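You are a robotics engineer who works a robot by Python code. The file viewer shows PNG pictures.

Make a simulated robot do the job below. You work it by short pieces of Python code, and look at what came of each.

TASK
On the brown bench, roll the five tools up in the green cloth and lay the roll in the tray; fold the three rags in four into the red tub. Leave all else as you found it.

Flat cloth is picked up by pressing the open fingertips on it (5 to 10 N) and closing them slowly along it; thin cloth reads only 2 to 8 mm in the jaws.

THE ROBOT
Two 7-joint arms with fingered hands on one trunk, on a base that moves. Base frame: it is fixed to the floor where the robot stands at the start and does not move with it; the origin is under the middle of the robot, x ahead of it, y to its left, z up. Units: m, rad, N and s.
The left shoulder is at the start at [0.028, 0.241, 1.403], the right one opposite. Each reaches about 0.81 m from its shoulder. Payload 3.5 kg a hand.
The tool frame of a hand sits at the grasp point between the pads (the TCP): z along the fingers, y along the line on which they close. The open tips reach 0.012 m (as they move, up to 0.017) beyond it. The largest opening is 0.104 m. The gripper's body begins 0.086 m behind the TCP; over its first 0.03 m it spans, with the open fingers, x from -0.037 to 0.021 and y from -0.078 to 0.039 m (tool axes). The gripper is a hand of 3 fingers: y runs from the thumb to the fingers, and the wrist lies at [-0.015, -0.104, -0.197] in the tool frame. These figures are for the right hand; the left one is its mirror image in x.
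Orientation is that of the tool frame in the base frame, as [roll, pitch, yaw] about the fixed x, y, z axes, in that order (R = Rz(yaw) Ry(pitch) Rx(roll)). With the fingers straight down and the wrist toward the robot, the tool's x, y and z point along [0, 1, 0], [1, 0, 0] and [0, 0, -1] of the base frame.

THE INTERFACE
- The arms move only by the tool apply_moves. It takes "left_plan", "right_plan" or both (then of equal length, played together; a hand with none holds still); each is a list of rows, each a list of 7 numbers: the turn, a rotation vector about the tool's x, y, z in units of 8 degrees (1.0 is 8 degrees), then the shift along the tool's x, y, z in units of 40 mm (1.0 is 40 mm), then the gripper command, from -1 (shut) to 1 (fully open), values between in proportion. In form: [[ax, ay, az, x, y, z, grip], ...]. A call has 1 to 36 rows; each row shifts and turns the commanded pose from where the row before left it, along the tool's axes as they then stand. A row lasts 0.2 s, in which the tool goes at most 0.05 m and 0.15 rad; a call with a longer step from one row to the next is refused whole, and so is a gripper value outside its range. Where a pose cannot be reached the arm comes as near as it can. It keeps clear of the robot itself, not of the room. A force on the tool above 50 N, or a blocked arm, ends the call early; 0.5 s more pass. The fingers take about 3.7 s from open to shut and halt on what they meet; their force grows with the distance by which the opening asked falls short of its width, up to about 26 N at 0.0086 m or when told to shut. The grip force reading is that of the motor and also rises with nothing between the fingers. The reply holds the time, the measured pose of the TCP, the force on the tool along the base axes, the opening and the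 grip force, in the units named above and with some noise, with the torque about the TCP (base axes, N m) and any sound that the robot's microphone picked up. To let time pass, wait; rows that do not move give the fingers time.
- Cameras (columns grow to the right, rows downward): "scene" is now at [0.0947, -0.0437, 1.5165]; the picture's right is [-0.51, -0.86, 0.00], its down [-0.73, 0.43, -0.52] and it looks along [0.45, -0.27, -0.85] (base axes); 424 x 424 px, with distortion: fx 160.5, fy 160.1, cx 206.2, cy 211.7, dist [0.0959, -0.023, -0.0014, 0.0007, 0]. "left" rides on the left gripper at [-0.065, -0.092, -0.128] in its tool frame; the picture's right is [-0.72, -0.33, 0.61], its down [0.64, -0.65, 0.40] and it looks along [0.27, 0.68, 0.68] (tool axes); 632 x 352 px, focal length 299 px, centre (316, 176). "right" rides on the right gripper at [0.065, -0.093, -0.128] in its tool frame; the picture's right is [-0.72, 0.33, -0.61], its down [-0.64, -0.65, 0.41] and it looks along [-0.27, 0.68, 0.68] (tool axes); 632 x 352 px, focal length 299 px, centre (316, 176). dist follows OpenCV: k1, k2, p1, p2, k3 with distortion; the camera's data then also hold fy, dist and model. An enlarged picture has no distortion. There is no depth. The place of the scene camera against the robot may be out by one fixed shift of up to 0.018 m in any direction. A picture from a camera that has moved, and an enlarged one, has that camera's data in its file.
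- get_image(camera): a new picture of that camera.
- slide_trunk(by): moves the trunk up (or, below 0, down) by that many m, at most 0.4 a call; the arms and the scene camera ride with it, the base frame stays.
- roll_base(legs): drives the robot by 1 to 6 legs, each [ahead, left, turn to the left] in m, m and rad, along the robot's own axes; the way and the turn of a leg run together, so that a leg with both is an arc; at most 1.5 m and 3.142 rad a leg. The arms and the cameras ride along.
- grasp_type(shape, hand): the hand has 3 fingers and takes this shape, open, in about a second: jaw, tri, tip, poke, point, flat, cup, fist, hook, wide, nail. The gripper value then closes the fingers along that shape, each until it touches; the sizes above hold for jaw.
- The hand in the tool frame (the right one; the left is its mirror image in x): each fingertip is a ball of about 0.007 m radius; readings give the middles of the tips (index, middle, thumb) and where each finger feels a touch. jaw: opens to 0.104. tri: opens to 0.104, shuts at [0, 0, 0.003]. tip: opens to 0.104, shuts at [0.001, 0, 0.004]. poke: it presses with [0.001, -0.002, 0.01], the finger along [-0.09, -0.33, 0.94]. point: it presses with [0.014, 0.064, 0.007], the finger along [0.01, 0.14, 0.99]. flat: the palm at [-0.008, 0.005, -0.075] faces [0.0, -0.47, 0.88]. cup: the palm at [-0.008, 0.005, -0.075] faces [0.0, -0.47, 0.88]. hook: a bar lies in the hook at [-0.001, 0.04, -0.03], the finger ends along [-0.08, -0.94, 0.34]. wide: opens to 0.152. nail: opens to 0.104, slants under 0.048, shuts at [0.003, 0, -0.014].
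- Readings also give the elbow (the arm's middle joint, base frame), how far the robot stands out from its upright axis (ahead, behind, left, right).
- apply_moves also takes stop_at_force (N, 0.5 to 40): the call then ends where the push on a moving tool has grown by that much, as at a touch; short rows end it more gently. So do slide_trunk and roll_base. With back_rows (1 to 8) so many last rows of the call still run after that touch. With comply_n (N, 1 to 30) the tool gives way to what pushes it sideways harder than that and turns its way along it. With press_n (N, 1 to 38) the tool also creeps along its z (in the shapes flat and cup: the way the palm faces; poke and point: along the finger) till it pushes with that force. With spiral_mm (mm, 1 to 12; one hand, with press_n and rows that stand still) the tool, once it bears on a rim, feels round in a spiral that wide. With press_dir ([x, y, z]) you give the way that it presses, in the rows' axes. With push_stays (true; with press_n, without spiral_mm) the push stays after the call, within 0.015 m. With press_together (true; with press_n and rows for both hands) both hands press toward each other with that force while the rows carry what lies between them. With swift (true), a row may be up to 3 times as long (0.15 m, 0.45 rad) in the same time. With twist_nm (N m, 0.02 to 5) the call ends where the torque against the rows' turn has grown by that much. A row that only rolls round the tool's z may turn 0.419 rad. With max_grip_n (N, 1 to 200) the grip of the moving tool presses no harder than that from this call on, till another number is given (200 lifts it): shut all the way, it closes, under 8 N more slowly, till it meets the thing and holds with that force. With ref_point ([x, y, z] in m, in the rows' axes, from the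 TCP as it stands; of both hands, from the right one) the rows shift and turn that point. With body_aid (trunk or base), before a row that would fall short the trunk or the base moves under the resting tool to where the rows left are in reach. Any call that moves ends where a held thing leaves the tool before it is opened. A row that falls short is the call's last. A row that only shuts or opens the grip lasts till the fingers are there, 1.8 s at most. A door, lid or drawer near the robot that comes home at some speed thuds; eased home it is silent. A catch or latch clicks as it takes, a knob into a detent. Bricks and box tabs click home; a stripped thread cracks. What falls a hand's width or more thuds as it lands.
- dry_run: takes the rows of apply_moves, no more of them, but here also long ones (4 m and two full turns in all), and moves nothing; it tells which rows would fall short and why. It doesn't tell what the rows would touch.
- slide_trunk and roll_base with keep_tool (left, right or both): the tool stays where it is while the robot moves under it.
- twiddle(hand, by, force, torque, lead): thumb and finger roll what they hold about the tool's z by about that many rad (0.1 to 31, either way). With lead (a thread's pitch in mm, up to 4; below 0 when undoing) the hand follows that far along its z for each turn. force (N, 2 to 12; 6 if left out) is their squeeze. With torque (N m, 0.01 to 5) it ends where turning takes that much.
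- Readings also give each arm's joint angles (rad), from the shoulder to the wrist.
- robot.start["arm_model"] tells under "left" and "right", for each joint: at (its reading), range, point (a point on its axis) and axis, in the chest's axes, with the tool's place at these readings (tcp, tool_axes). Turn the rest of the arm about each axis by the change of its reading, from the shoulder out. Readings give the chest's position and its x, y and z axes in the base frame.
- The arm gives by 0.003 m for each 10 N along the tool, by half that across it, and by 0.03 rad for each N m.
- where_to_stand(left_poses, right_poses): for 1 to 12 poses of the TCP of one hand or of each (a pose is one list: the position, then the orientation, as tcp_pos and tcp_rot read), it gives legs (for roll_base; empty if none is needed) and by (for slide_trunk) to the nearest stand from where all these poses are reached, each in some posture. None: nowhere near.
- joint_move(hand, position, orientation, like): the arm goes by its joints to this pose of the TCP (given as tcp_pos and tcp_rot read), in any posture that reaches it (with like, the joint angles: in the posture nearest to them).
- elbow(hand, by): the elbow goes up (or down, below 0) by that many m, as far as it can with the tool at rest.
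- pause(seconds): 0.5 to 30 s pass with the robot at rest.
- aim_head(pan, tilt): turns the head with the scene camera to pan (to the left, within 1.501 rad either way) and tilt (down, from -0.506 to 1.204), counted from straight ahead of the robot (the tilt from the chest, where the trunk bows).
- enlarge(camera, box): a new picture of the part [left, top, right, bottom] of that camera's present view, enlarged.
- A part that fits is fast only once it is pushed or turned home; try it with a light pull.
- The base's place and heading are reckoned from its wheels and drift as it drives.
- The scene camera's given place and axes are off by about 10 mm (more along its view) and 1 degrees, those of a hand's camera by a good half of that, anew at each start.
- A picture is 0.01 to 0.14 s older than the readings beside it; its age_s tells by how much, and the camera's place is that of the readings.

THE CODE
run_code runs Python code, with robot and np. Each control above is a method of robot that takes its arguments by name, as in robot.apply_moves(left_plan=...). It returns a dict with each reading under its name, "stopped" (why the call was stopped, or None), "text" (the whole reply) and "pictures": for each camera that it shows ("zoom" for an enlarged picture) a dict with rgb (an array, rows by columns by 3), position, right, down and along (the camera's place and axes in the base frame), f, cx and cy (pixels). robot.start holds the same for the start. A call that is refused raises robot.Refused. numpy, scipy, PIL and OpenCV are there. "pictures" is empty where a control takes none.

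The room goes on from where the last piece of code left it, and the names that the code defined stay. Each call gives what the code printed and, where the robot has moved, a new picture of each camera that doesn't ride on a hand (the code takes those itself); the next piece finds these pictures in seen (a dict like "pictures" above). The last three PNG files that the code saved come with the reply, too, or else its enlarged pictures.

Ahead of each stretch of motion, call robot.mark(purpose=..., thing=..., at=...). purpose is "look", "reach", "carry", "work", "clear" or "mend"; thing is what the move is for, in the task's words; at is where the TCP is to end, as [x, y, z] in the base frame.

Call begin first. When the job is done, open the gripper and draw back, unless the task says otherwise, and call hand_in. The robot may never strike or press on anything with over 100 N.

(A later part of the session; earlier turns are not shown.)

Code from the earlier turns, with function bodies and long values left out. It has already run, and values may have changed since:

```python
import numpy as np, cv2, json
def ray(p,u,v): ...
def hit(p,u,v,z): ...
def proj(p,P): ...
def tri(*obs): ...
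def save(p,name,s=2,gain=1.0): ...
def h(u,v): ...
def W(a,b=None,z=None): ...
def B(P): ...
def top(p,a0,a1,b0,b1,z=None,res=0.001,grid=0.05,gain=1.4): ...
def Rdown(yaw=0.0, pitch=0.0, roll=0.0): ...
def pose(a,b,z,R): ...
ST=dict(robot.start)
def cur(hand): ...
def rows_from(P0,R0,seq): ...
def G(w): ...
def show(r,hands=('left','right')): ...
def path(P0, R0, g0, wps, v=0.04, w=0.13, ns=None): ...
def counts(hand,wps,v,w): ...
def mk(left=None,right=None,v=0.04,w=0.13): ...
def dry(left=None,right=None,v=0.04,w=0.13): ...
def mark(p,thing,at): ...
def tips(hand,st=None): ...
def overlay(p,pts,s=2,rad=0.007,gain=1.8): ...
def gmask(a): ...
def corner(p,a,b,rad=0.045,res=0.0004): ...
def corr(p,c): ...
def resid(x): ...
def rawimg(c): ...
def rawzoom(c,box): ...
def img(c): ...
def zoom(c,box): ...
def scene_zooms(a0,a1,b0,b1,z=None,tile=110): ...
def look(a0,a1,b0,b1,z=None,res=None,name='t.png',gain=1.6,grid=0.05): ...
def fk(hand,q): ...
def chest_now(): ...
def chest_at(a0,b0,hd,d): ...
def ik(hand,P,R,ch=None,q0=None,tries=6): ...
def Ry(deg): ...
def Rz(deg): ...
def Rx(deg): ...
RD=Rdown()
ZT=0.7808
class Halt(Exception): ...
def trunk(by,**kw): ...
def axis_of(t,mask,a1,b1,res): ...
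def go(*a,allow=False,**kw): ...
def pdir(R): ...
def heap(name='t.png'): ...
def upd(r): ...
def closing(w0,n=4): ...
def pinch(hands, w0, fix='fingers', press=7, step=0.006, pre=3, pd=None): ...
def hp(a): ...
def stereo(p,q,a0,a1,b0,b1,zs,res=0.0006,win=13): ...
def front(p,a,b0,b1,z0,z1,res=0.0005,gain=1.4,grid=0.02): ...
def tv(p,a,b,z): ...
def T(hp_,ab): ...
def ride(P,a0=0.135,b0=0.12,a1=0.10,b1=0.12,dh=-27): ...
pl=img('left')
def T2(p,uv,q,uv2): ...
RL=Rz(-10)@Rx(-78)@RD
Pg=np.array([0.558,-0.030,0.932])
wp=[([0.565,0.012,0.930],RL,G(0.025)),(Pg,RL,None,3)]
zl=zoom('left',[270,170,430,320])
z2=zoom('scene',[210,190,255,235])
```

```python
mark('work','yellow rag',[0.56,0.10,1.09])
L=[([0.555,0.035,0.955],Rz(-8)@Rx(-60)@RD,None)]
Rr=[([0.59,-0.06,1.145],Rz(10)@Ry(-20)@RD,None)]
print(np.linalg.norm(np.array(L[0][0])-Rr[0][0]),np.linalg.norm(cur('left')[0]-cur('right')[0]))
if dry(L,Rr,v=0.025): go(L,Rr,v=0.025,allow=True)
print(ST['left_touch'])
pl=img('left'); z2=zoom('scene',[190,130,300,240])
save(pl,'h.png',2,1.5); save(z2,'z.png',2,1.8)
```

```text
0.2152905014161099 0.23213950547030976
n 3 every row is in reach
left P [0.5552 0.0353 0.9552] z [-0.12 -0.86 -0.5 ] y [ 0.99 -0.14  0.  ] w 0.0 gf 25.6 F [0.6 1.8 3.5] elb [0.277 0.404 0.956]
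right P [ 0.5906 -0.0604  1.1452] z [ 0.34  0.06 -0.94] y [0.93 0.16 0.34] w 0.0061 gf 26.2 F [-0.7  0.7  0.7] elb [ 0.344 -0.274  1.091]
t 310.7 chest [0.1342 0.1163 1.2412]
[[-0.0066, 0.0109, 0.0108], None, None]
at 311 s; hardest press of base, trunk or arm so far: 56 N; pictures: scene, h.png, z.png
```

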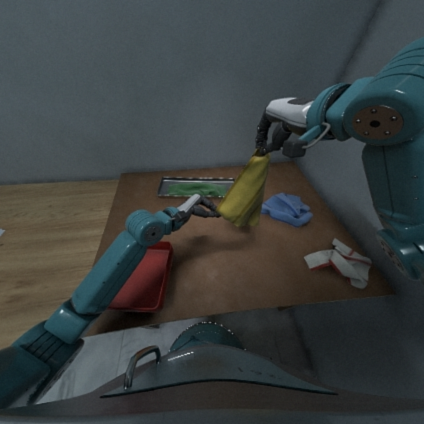

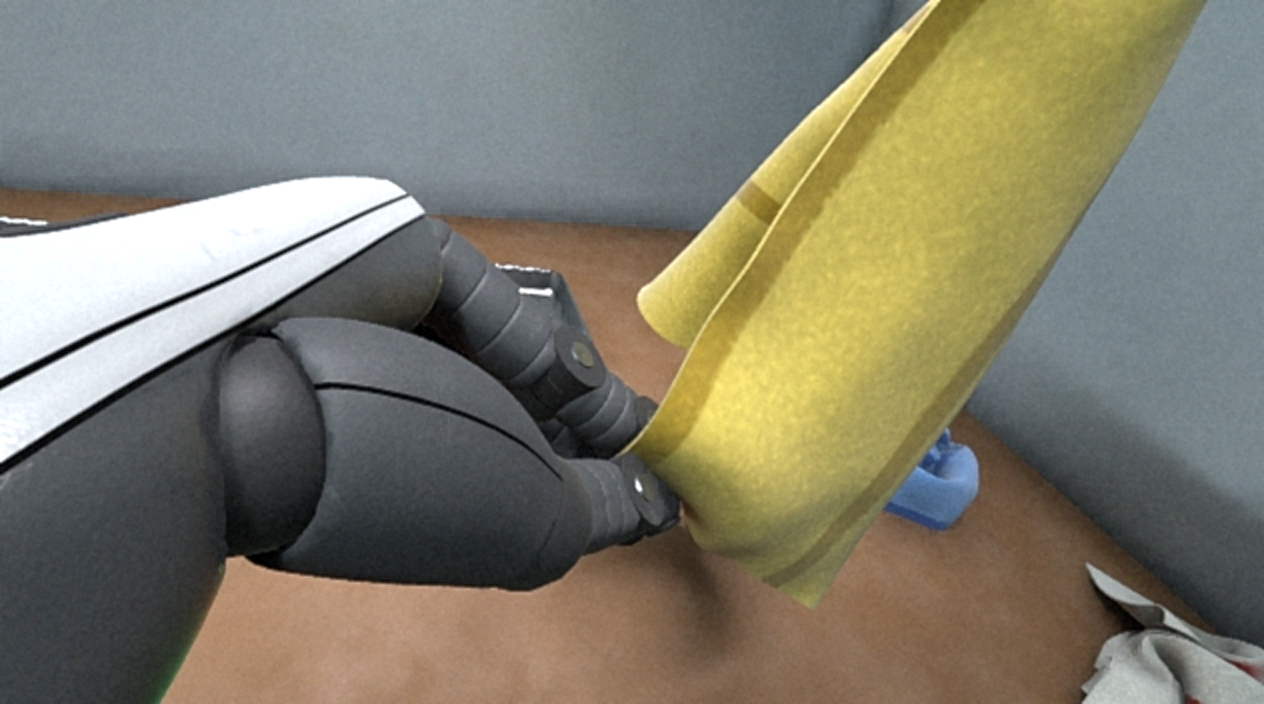

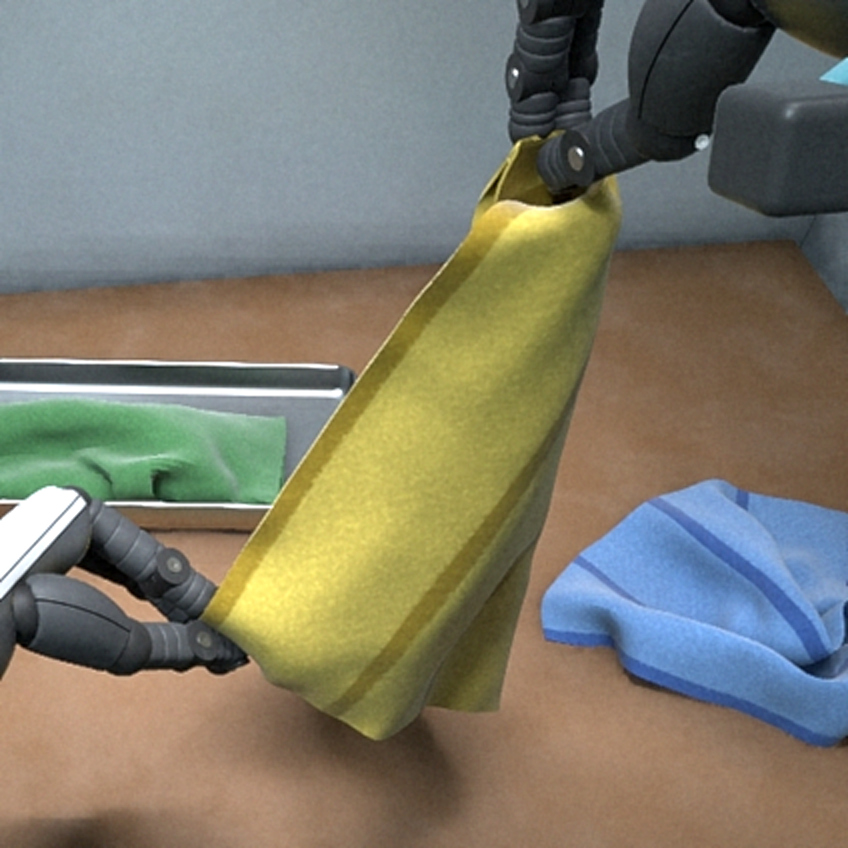

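```python
mark('work','yellow rag',[0.56,0.105,1.09])
L=[([0.555,0.085,1.02],Rz(-4)@Rx(-30)@RD,None),([0.56,0.105,1.09],Rx(-3)@Ry(-10)@RD,None)]
Rr=[([0.575,-0.105,1.12],Rz(-5)@Ry(-15)@RD,None),([0.56,-0.123,1.09],Rz(-20)@Ry(-10)@RD,None)]
print([np.linalg.norm(np.array(a[0])-b[0]) for a,b in zip(L,Rr)])
if dry(L,Rr,v=0.025): go(L,Rr,v=0.025,allow=True)
print(ST['left_touch'],ST['right_touch'])
pl=img('left');pr=img('right'); z2=zoom('scene',[140,120,310,290])
save(np.vstack([pl['rgb'],pr['rgb']]),'h.png',1.5,1.5); save(z2,'z.png',2,1.8)
```

```text
[np.float64(0.21563858652847828), np.float64(0.22799999999999998)]
n 9 every row is in reach
left P [0.5599 0.1041 1.09  ] z [ 0.17 -0.05 -0.98] y [0.98 0.   0.17] w 0.0 gf 26.1 F [-0.3 -2.7  0.5] elb [0.474 0.385 1.167]
right P [ 0.5601 -0.1224  1.0895] z [ 0.16 -0.06 -0.99] y [ 0.93 -0.33  0.17] w 0.0057 gf 26.3 F [-0.5  3.4  0.3] elb [ 0.334 -0.304  1.111]
t 314.2 chest [0.1342 0.1164 1.2416]
[[-0.0066, 0.0109, 0.0108], None, None] [[0.0062, 0.0055, 0.0014], None, [-0.0002, -0.0047, -0.0026]]
at 315 s; hardest press of base, trunk or arm so far: 56 N; pictures: scene, h.png, z.png
```

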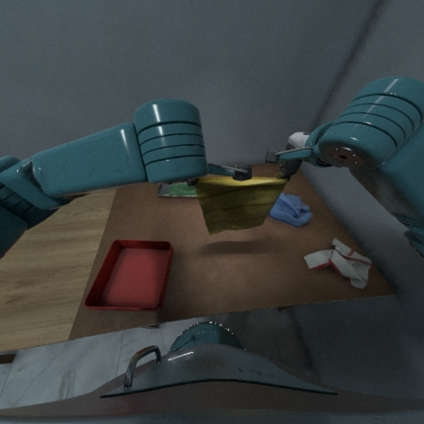

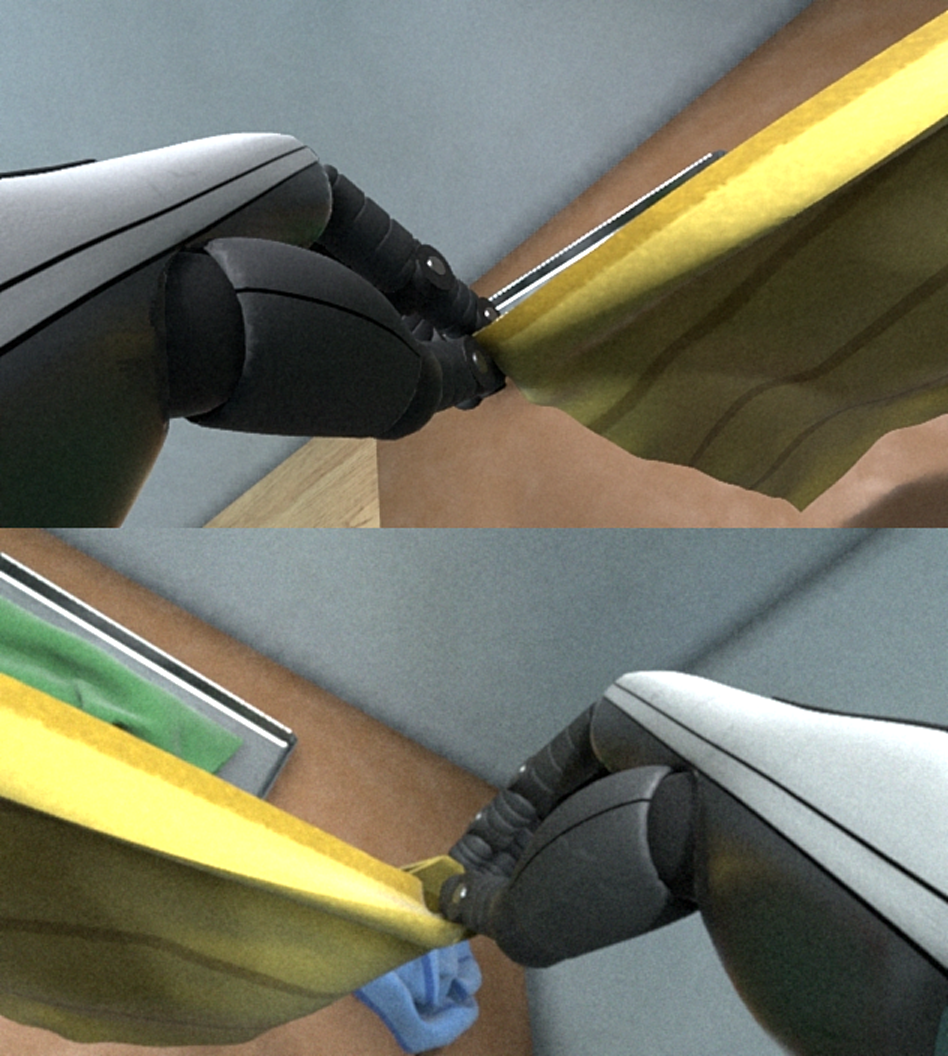

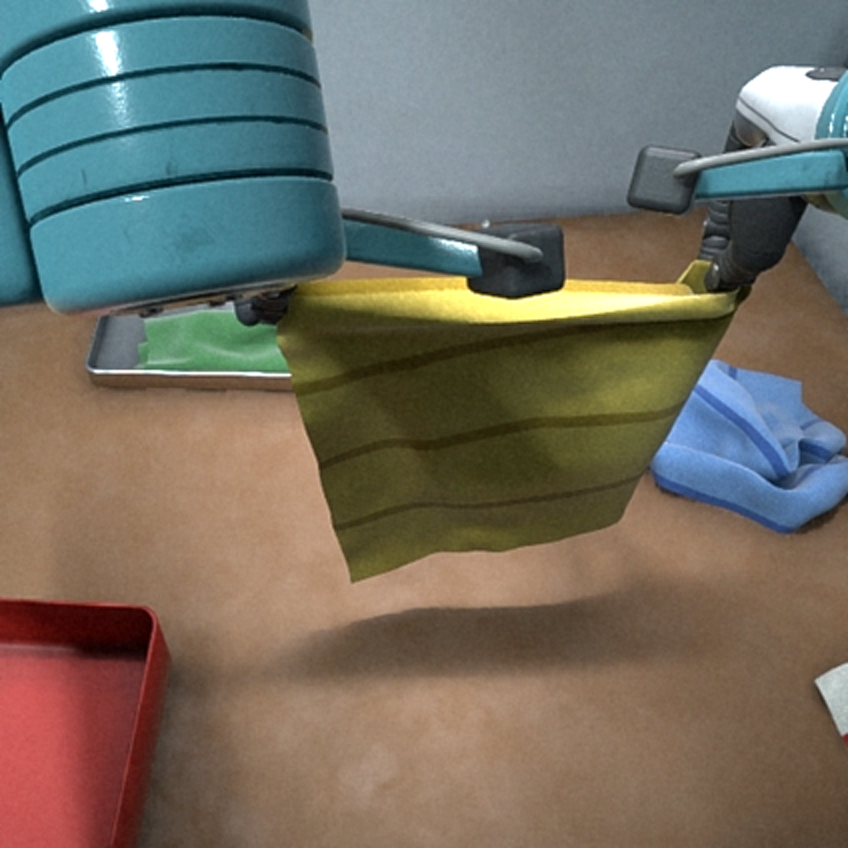

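```python
za_=zoom('scene',[245,165,305,235]); zb_=zoom('right',[0,200,330,352])
save(za_,'z.png',2,2.2); save(zb_,'h.png',2,2.0)
print('bl',T2(pl,(800/1.5*2,510/1.5*2),z2,(352,581)))
for z in (0.84,0.86,0.88,0.9): print(z,B(hit(z2,310,260,z)).round(3))
```

```text
bl (array([0.5538, 0.0614, 0.8182]), 0.002)
0.84 [ 0.567 -0.148  0.84 ]
0.86 [ 0.555 -0.138  0.86 ]
0.88 [ 0.544 -0.128  0.88 ]
0.9 [ 0.532 -0.118  0.9  ]
at 317 s; hardest press of base, trunk or arm so far: 56 N; pictures: z.png, h.png
```

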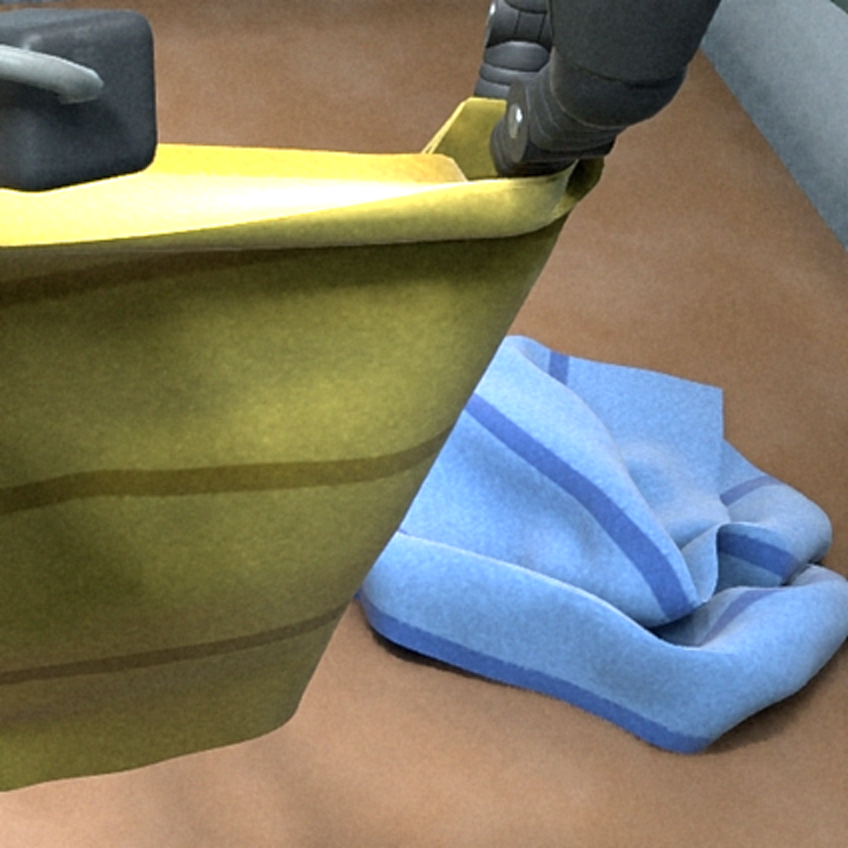

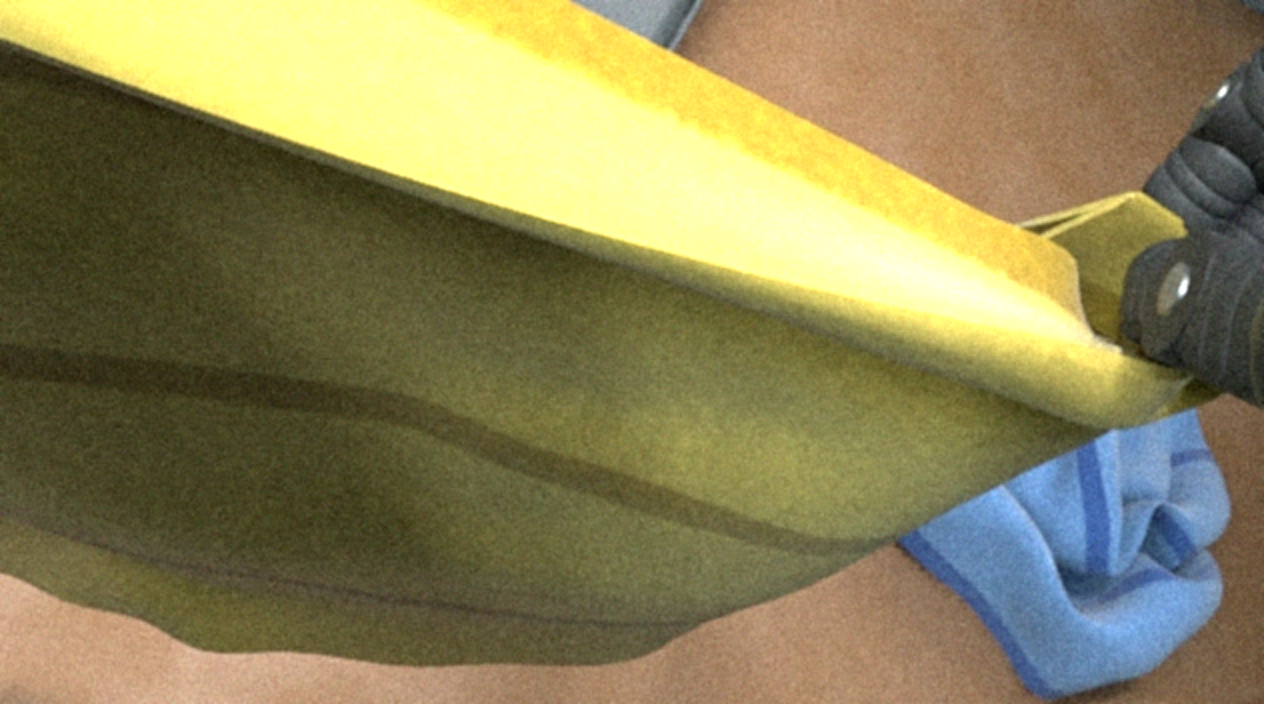

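```python
def hit_a(p,u,v,a):
    o,d=ray(p,u,v);o=B(o);d=B(d);return o+d*(a-o[0])/d[0]
for nm,uv in dict(s1l=(297,389),s2l=(320,466),s3l=(335,527),bl=(352,581),s2m=(500,430),s2r=(670,414),s3r=(630,484),br=(620,520),bm=(490,551)).items():
    print(nm,hit_a(z2,*h(*uv),0.556).round(3))
RLf=Ry(-12)@RD; RRf=Rz(-25)@Ry(-12)@RD
def both(a,b,z,dz=-0.03,da=0.0,sep=0.222,RL=None,RR=None,n=1):
    return ([a,b,z],RLf if RL is None else RL,None,n),([a+da,b-sep,z+dz],RRf if RR is None else RR,None,n)
pts=[both(0.46,0.085,1.075),both(0.475,0.09,1.045),both(0.51,0.105,1.02),both(0.61,0.13,0.93)]
L=[p[0] for p in pts];Rr=[p[1] for p in pts]
dry(L,Rr,v=0.025)
```

```text
s1l [0.556 0.094 1.034]
s2l [0.556 0.082 0.962]
s3l [0.556 0.073 0.891]
bl [0.556 0.059 0.812]
s2m [ 0.556 -0.027  0.981]
s2r [ 0.556 -0.134  0.98 ]
s3r [ 0.556 -0.131  0.906]
br [ 0.556 -0.138  0.86 ]
bm [ 0.556 -0.044  0.835]
n 15 right hand would fall short: row 4, 5 (row 4: joint 4, 6 at its end (1 is at the shoulder); short by 0.016 m and 0.017 rad; another posture of the arm reaches the last pose; with body_aid the robot looks for a place from which the rows are in reach)
at 317 s; hardest press of base, trunk or arm so far: 56 N; pictures: scene
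```

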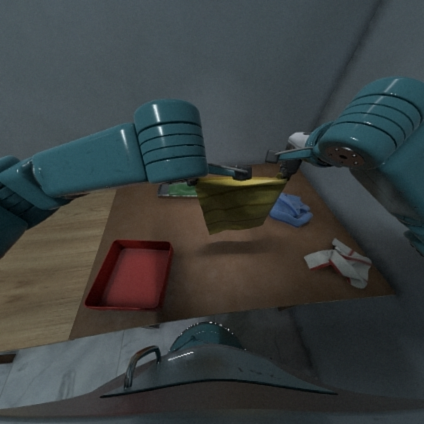

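```python
RRf=Rz(-20)@Ry(-12)@RD
pts=[both(0.495,0.085,1.075,dz=-0.022),both(0.51,0.09,1.045,dz=-0.022),both(0.545,0.11,1.02,dz=-0.022),both(0.645,0.135,0.93,dz=-0.022)]
L=[p[0] for p in pts];Rr=[p[1] for p in pts]
mark('work','yellow rag',L[-1][0])
if dry(L,Rr,v=0.02): go(L,Rr,v=0.02,allow=True)
pl=img('left');pr=img('right'); z2=zoom('scene',[150,150,300,300])
save(np.vstack([pl['rgb'],pr['rgb']]),'h.png',1.5,1.5); save(z2,'z.png',2,1.8)
```

```text
n 16 right hand would fall short: row 4 (row 4: joint 4, 6 at its end (1 is at the shoulder); short by 0.006 m and 0.0 rad; another posture of the arm reaches the last pose; with body_aid the robot looks for a place from which the rows are in reach)
at 317 s; hardest press of base, trunk or arm so far: 56 N; pictures: scene, h.png, z.png
```

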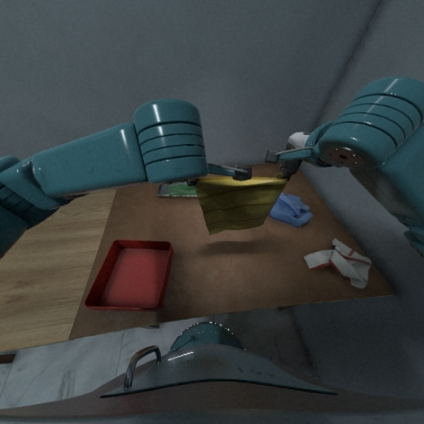

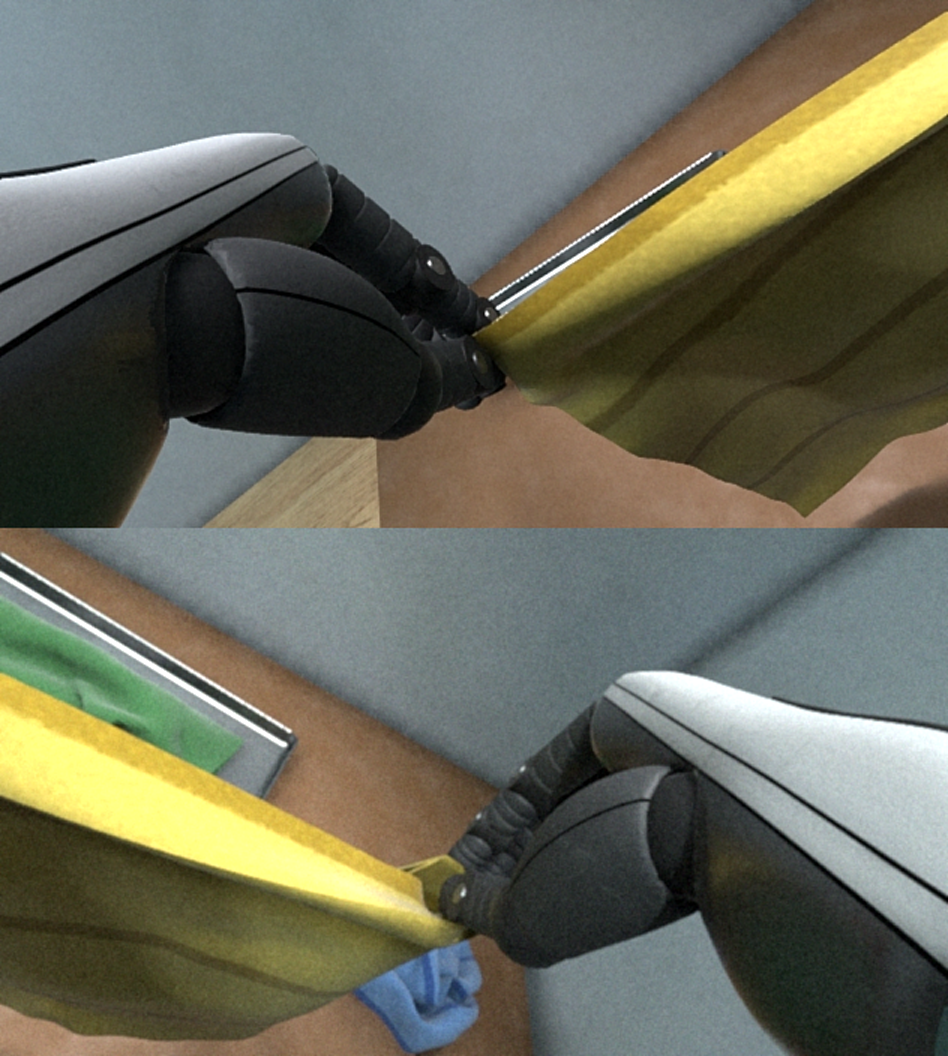

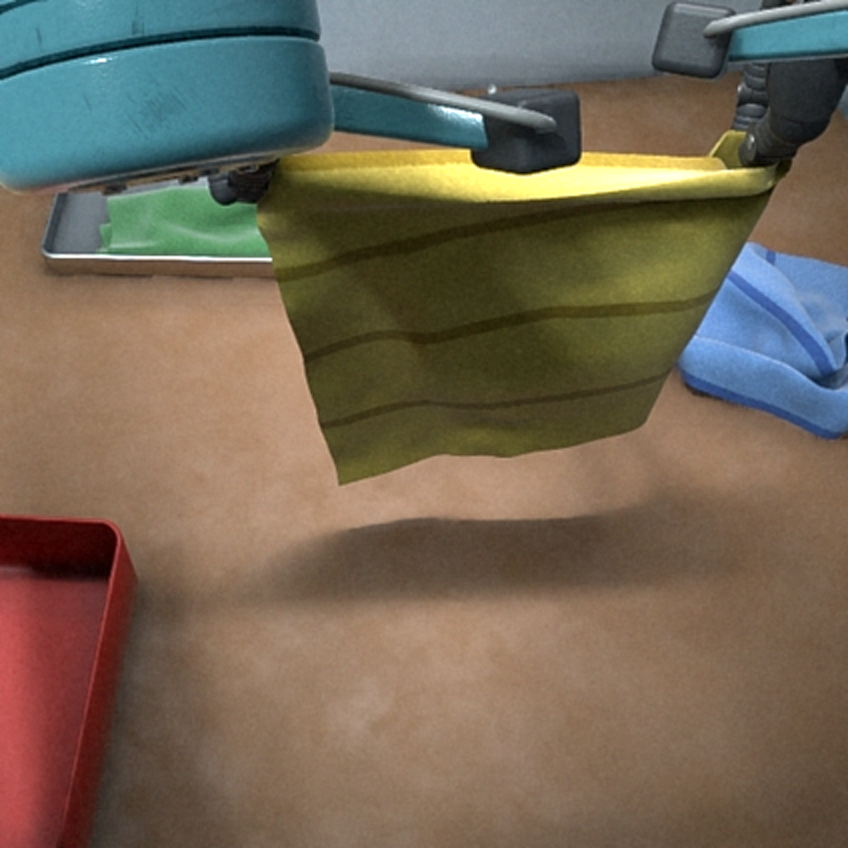

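```python
pts=[both(0.508,0.09,1.07,dz=-0.022),both(0.52,0.095,1.045,dz=-0.022),both(0.555,0.112,1.02,dz=-0.022),both(0.65,0.135,0.93,dz=-0.022)]
L=[p[0] for p in pts];Rr=[p[1] for p in pts]
mark('work','yellow rag',L[-1][0])
if dry(L,Rr,v=0.02): go(L,Rr,v=0.02,allow=True)
pl=img('left');pr=img('right'); z2=zoom('scene',[150,150,300,300])
save(np.vstack([pl['rgb'],pr['rgb']]),'h.png',1.5,1.5); save(z2,'z.png',2,1.8)
```

```text
n 16 every row is in reach
left P [0.6499 0.1351 0.9295] z [ 0.21 -0.   -0.98] y [ 0.98 -0.    0.21] w 0.0 gf 25.9 F [ 0.4 -1.1  0.3] elb [0.476 0.412 1.198]
right P [ 0.6491 -0.0862  0.9082] z [ 0.19 -0.07 -0.98] y [ 0.92 -0.34  0.2 ] w 0.0057 gf 25.9 F [-0.7  1.9  0.8] elb [ 0.327 -0.262  1.058]
t 320.2 chest [0.1341 0.1162 1.2411]
at 320 s; hardest press of base, trunk or arm so far: 56 N; pictures: scene, h.png, z.png
```

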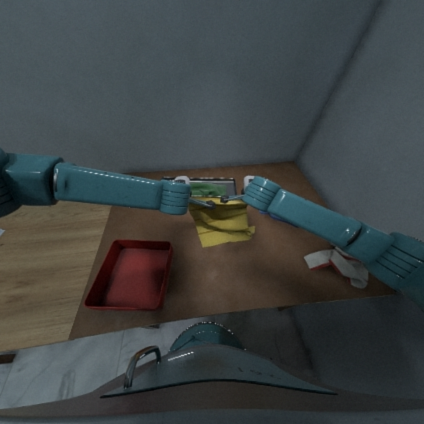

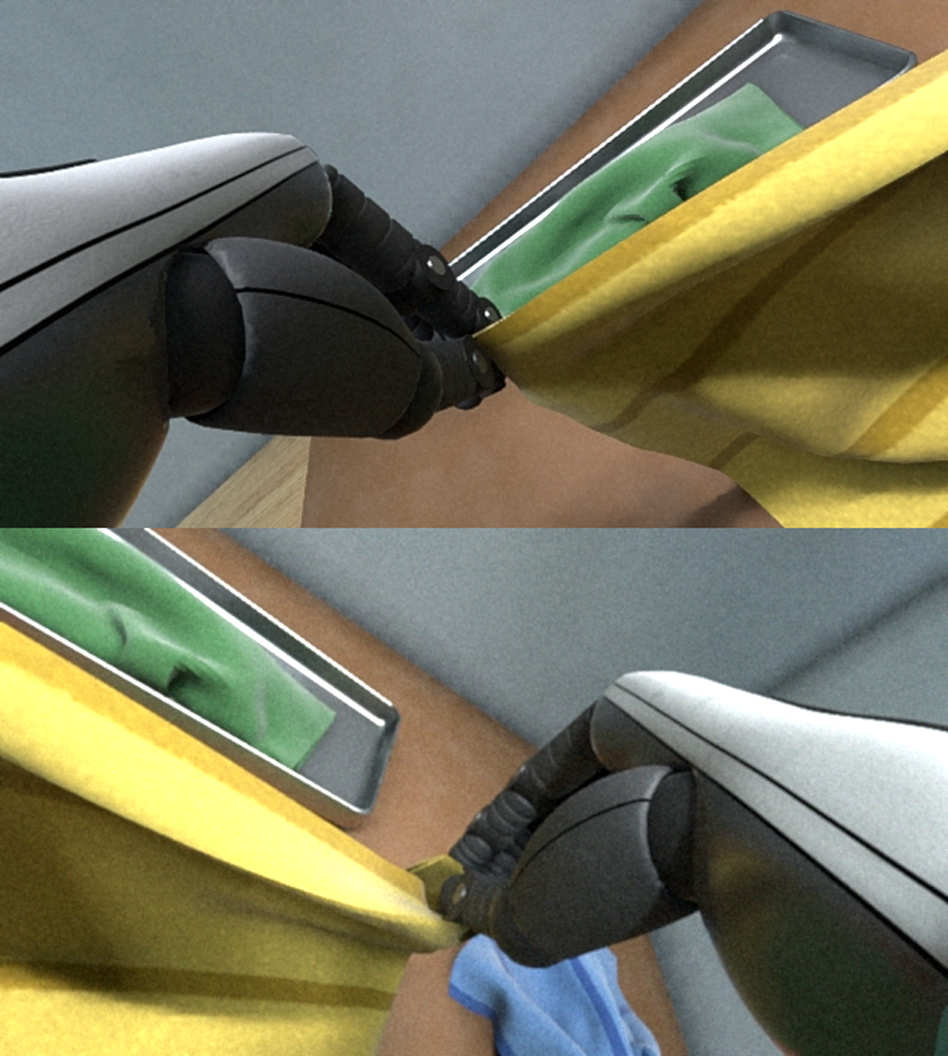

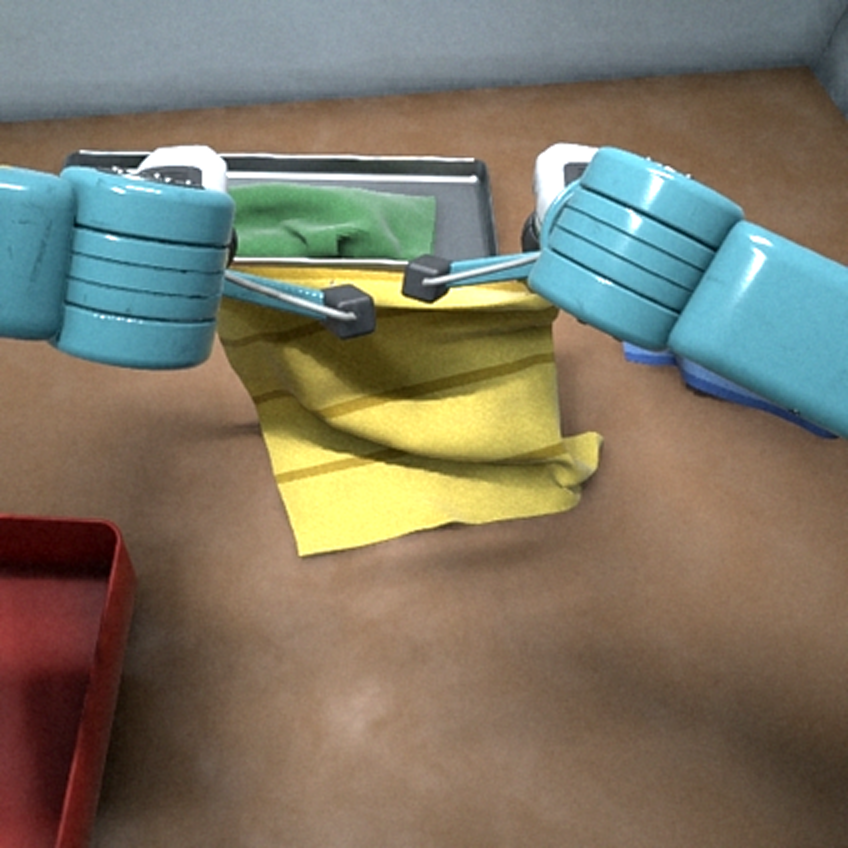

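```python
pts=[both(0.56,0.135,0.925,dz=-0.018,da=0.0,sep=0.22),both(0.47,0.13,0.87,dz=-0.018,da=0.01,sep=0.22),both(0.40,0.125,0.82,dz=-0.008,da=0.02,sep=0.218)]
L=[p[0] for p in pts];Rr=[p[1] for p in pts]
mark('mend','yellow rag',L[-1][0])
if dry(L,Rr,v=0.025): go(L,Rr,v=0.025,allow=True)
pl=img('left');pr=img('right'); z2=zoom('scene',[150,170,310,330])
save(np.vstack([pl['rgb'],pr['rgb']]),'h.png',1.5,1.5); save(z2,'z.png',2,1.8)
```

```text
n 13 left hand would fall short: row 11, 12, 13 (row 11: the arm would meet the robot's body; short by 0.022 m and 0.0 rad; the last pose is in reach with the trunk moved by 0.05 m; with body_aid the robot looks for a place from which the rows are in reach)
at 320 s; hardest press of base, trunk or arm so far: 56 N; pictures: scene, h.png, z.png
```

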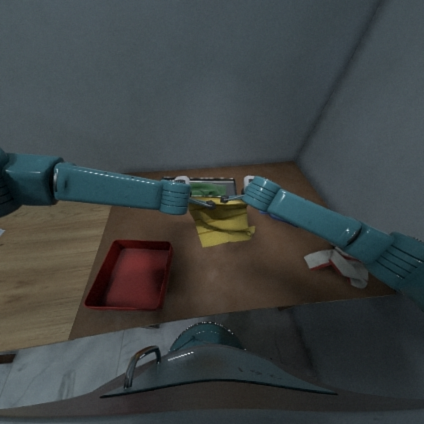

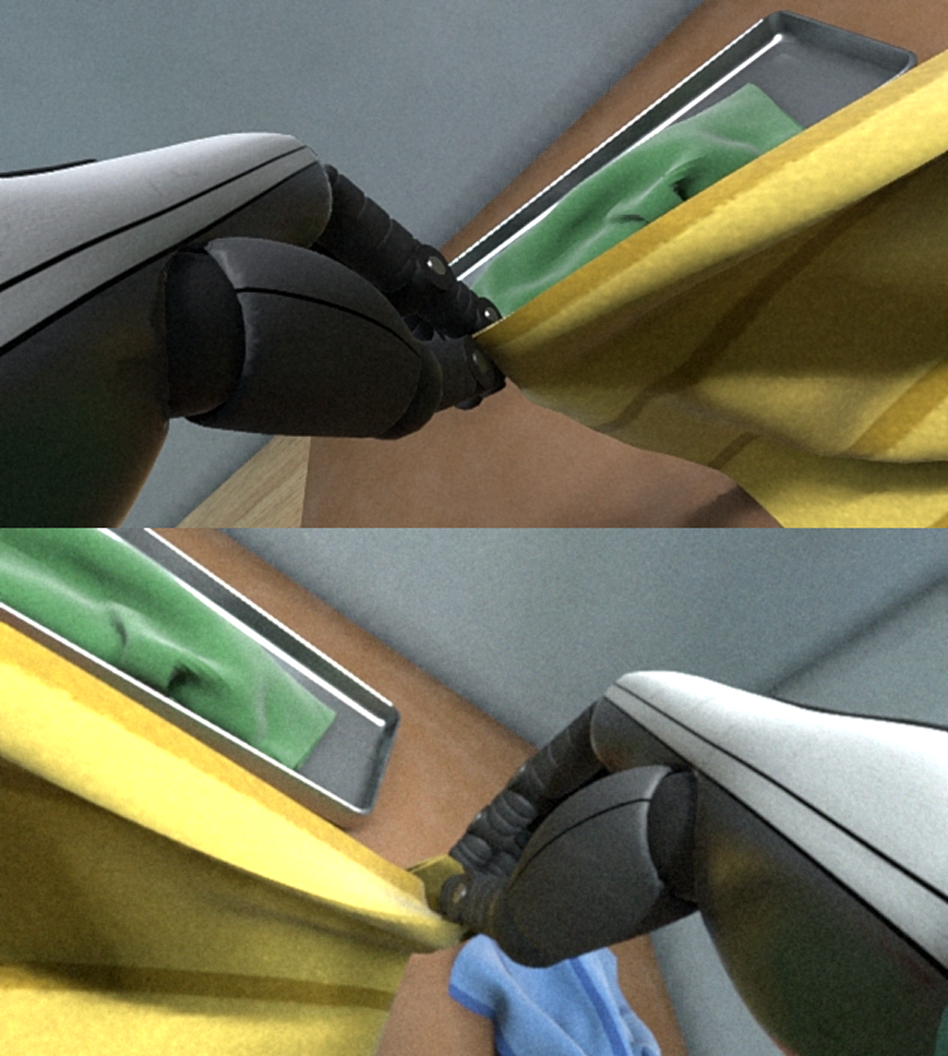

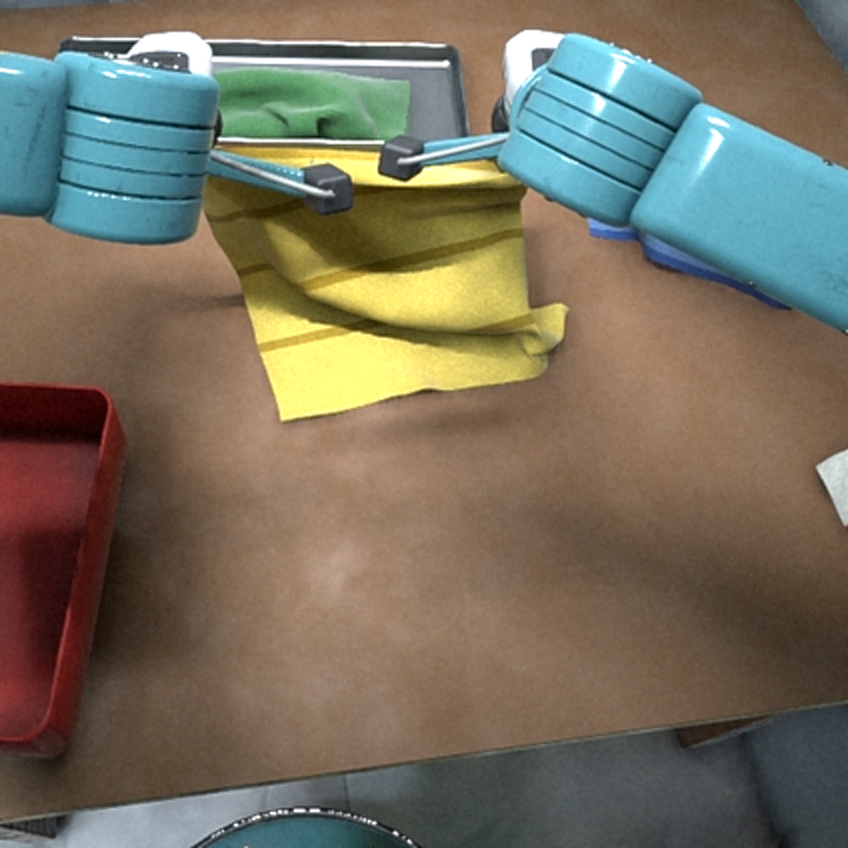

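```python
print(B(hit(z2,*h(281,420),ZT)).round(3),B(hit(z2,*h(545,375),ZT)).round(3))
RL2=Rz(-15)@Ry(-12)@RD; RR2=Rz(-10)@Ry(-5)@RD
L=[([0.57,0.13,0.925],RLf,None),([0.50,0.12,0.88],RL2,None),([0.46,0.115,0.835],RL2,None)]
Rr=[([0.56,-0.09,0.907],RRf,None),([0.48,-0.098,0.86],RR2,None),([0.43,-0.10,0.812],RR2,None)]
print([np.linalg.norm(np.array(a[0])-b[0]) for a,b in zip(L,Rr)])
mark('mend','yellow rag',Rr[-1][0])
if dry(L,Rr,v=0.025): go(L,Rr,v=0.025,allow=True)
pl=img('left');pr=img('right'); z2=zoom('scene',[150,170,310,330])
save(np.vstack([pl['rgb'],pr['rgb']]),'h.png',1.5,1.5); save(z2,'z.png',2,1.8)
```

```text
[0.529 0.091 0.781] [ 0.54  -0.108  0.781]
[np.float64(0.22096153511414604), np.float64(0.2198272048678234), np.float64(0.2182979615113252)]
n 11 every row is in reach
left P [0.46   0.1144 0.835 ] z [ 0.2  -0.05 -0.98] y [ 0.95 -0.25  0.21] w 0.0 gf 25.6 F [ 0.4 -1.1  0.6] elb [0.456 0.388 1.116]
right P [ 0.431  -0.0996  0.8112] z [ 0.09 -0.01 -1.  ] y [ 0.98 -0.18  0.09] w 0.0057 gf 25.8 F [0.3 1.6 1.2] elb [ 0.191 -0.346  1.043]
t 323.0 chest [0.1343 0.1165 1.2418]
at 323 s; hardest press of base, trunk or arm so far: 56 N; pictures: scene, h.png, z.png
```

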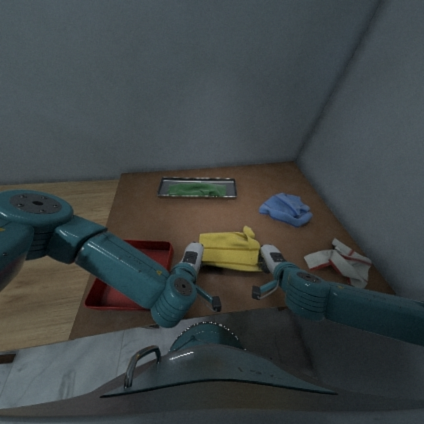

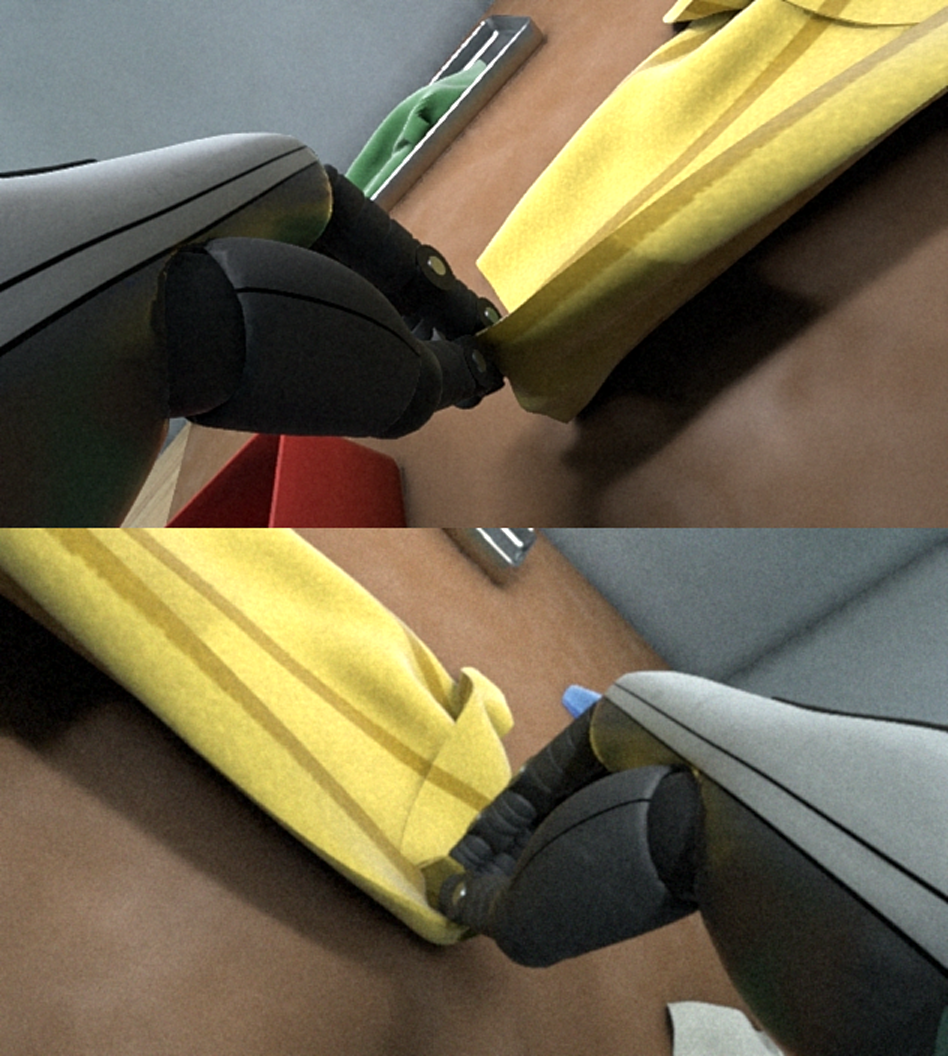

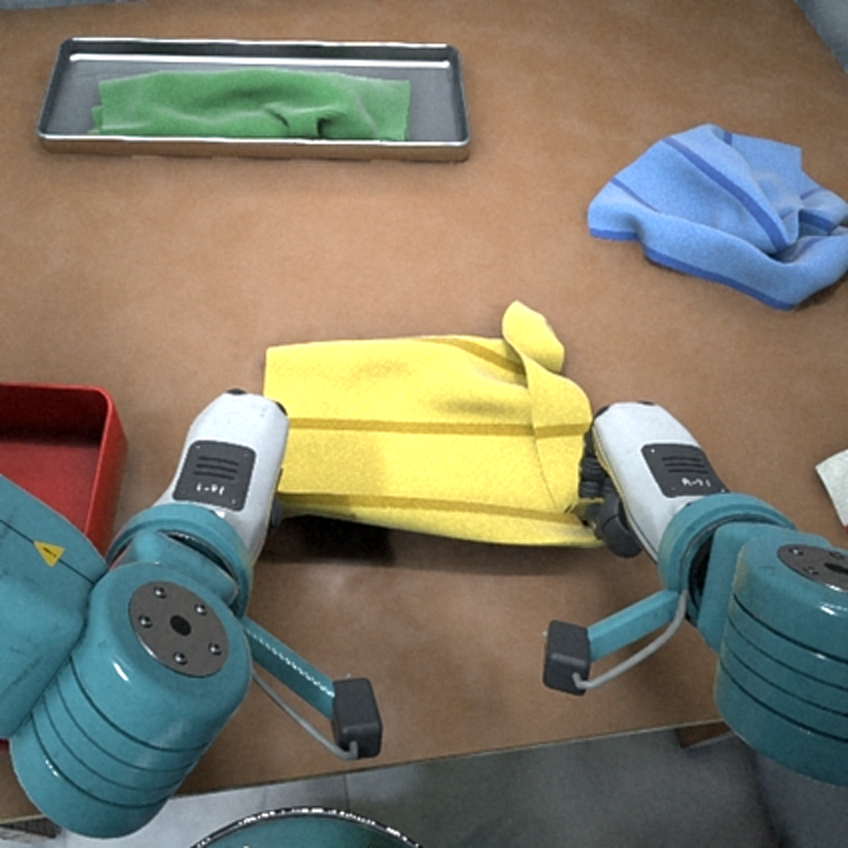

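```python
mark('mend','yellow rag',[0.43,-0.125,0.86])
go(None,[(None,None,G(0.03),1),([0.43,-0.125,0.86],RD,G(0.053),4)],allow=True)
pl=img('left');pr=img('right'); z2=zoom('scene',[190,210,300,300])
save(np.vstack([pl['rgb'],pr['rgb']]),'h.png',1.5,1.5); save(z2,'z.png',2,1.6)
```

```text
right P [ 0.4307 -0.1254  0.8609] z [ 0.  0. -1.] y [1. 0. 0.] w 0.0524 gf 0.1 F [-0.3  0.3  0.3] elb [ 0.192 -0.383  1.096]
t 325.3 chest [0.1342 0.1165 1.2417]
at 325 s; hardest press of base, trunk or arm so far: 56 N; pictures: scene, h.png, z.png
```

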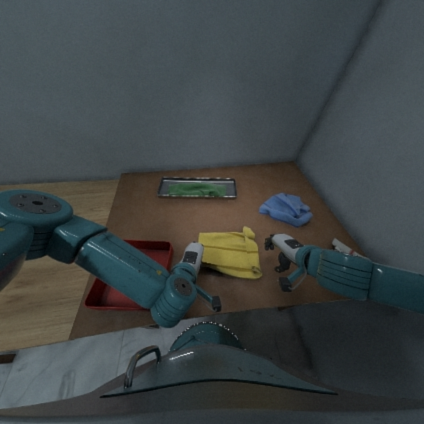

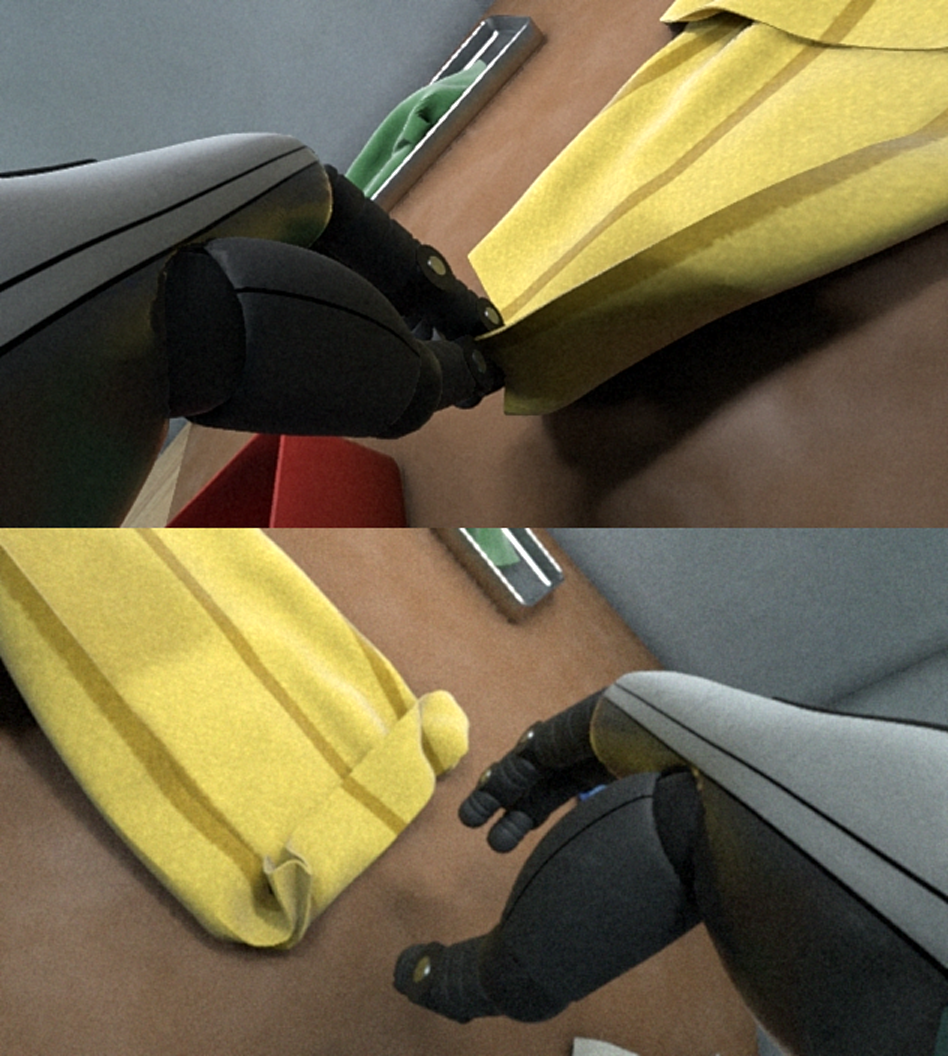

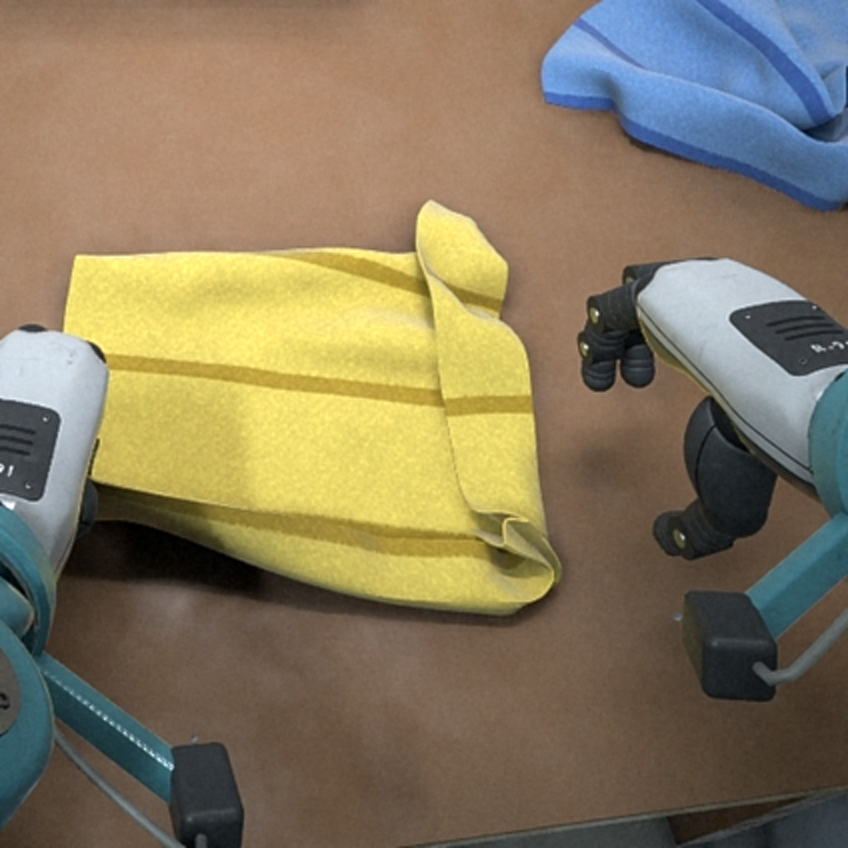

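```python
za_=zoom('right',[140,190,240,300]); zb_=zoom('scene',[243,265,270,292])
save(za_,'h.png',2,1.3); save(zb_,'z.png',2,1.4)
```

```text
at 325 s; hardest press of base, trunk or arm so far: 56 N; pictures: h.png, z.png
```

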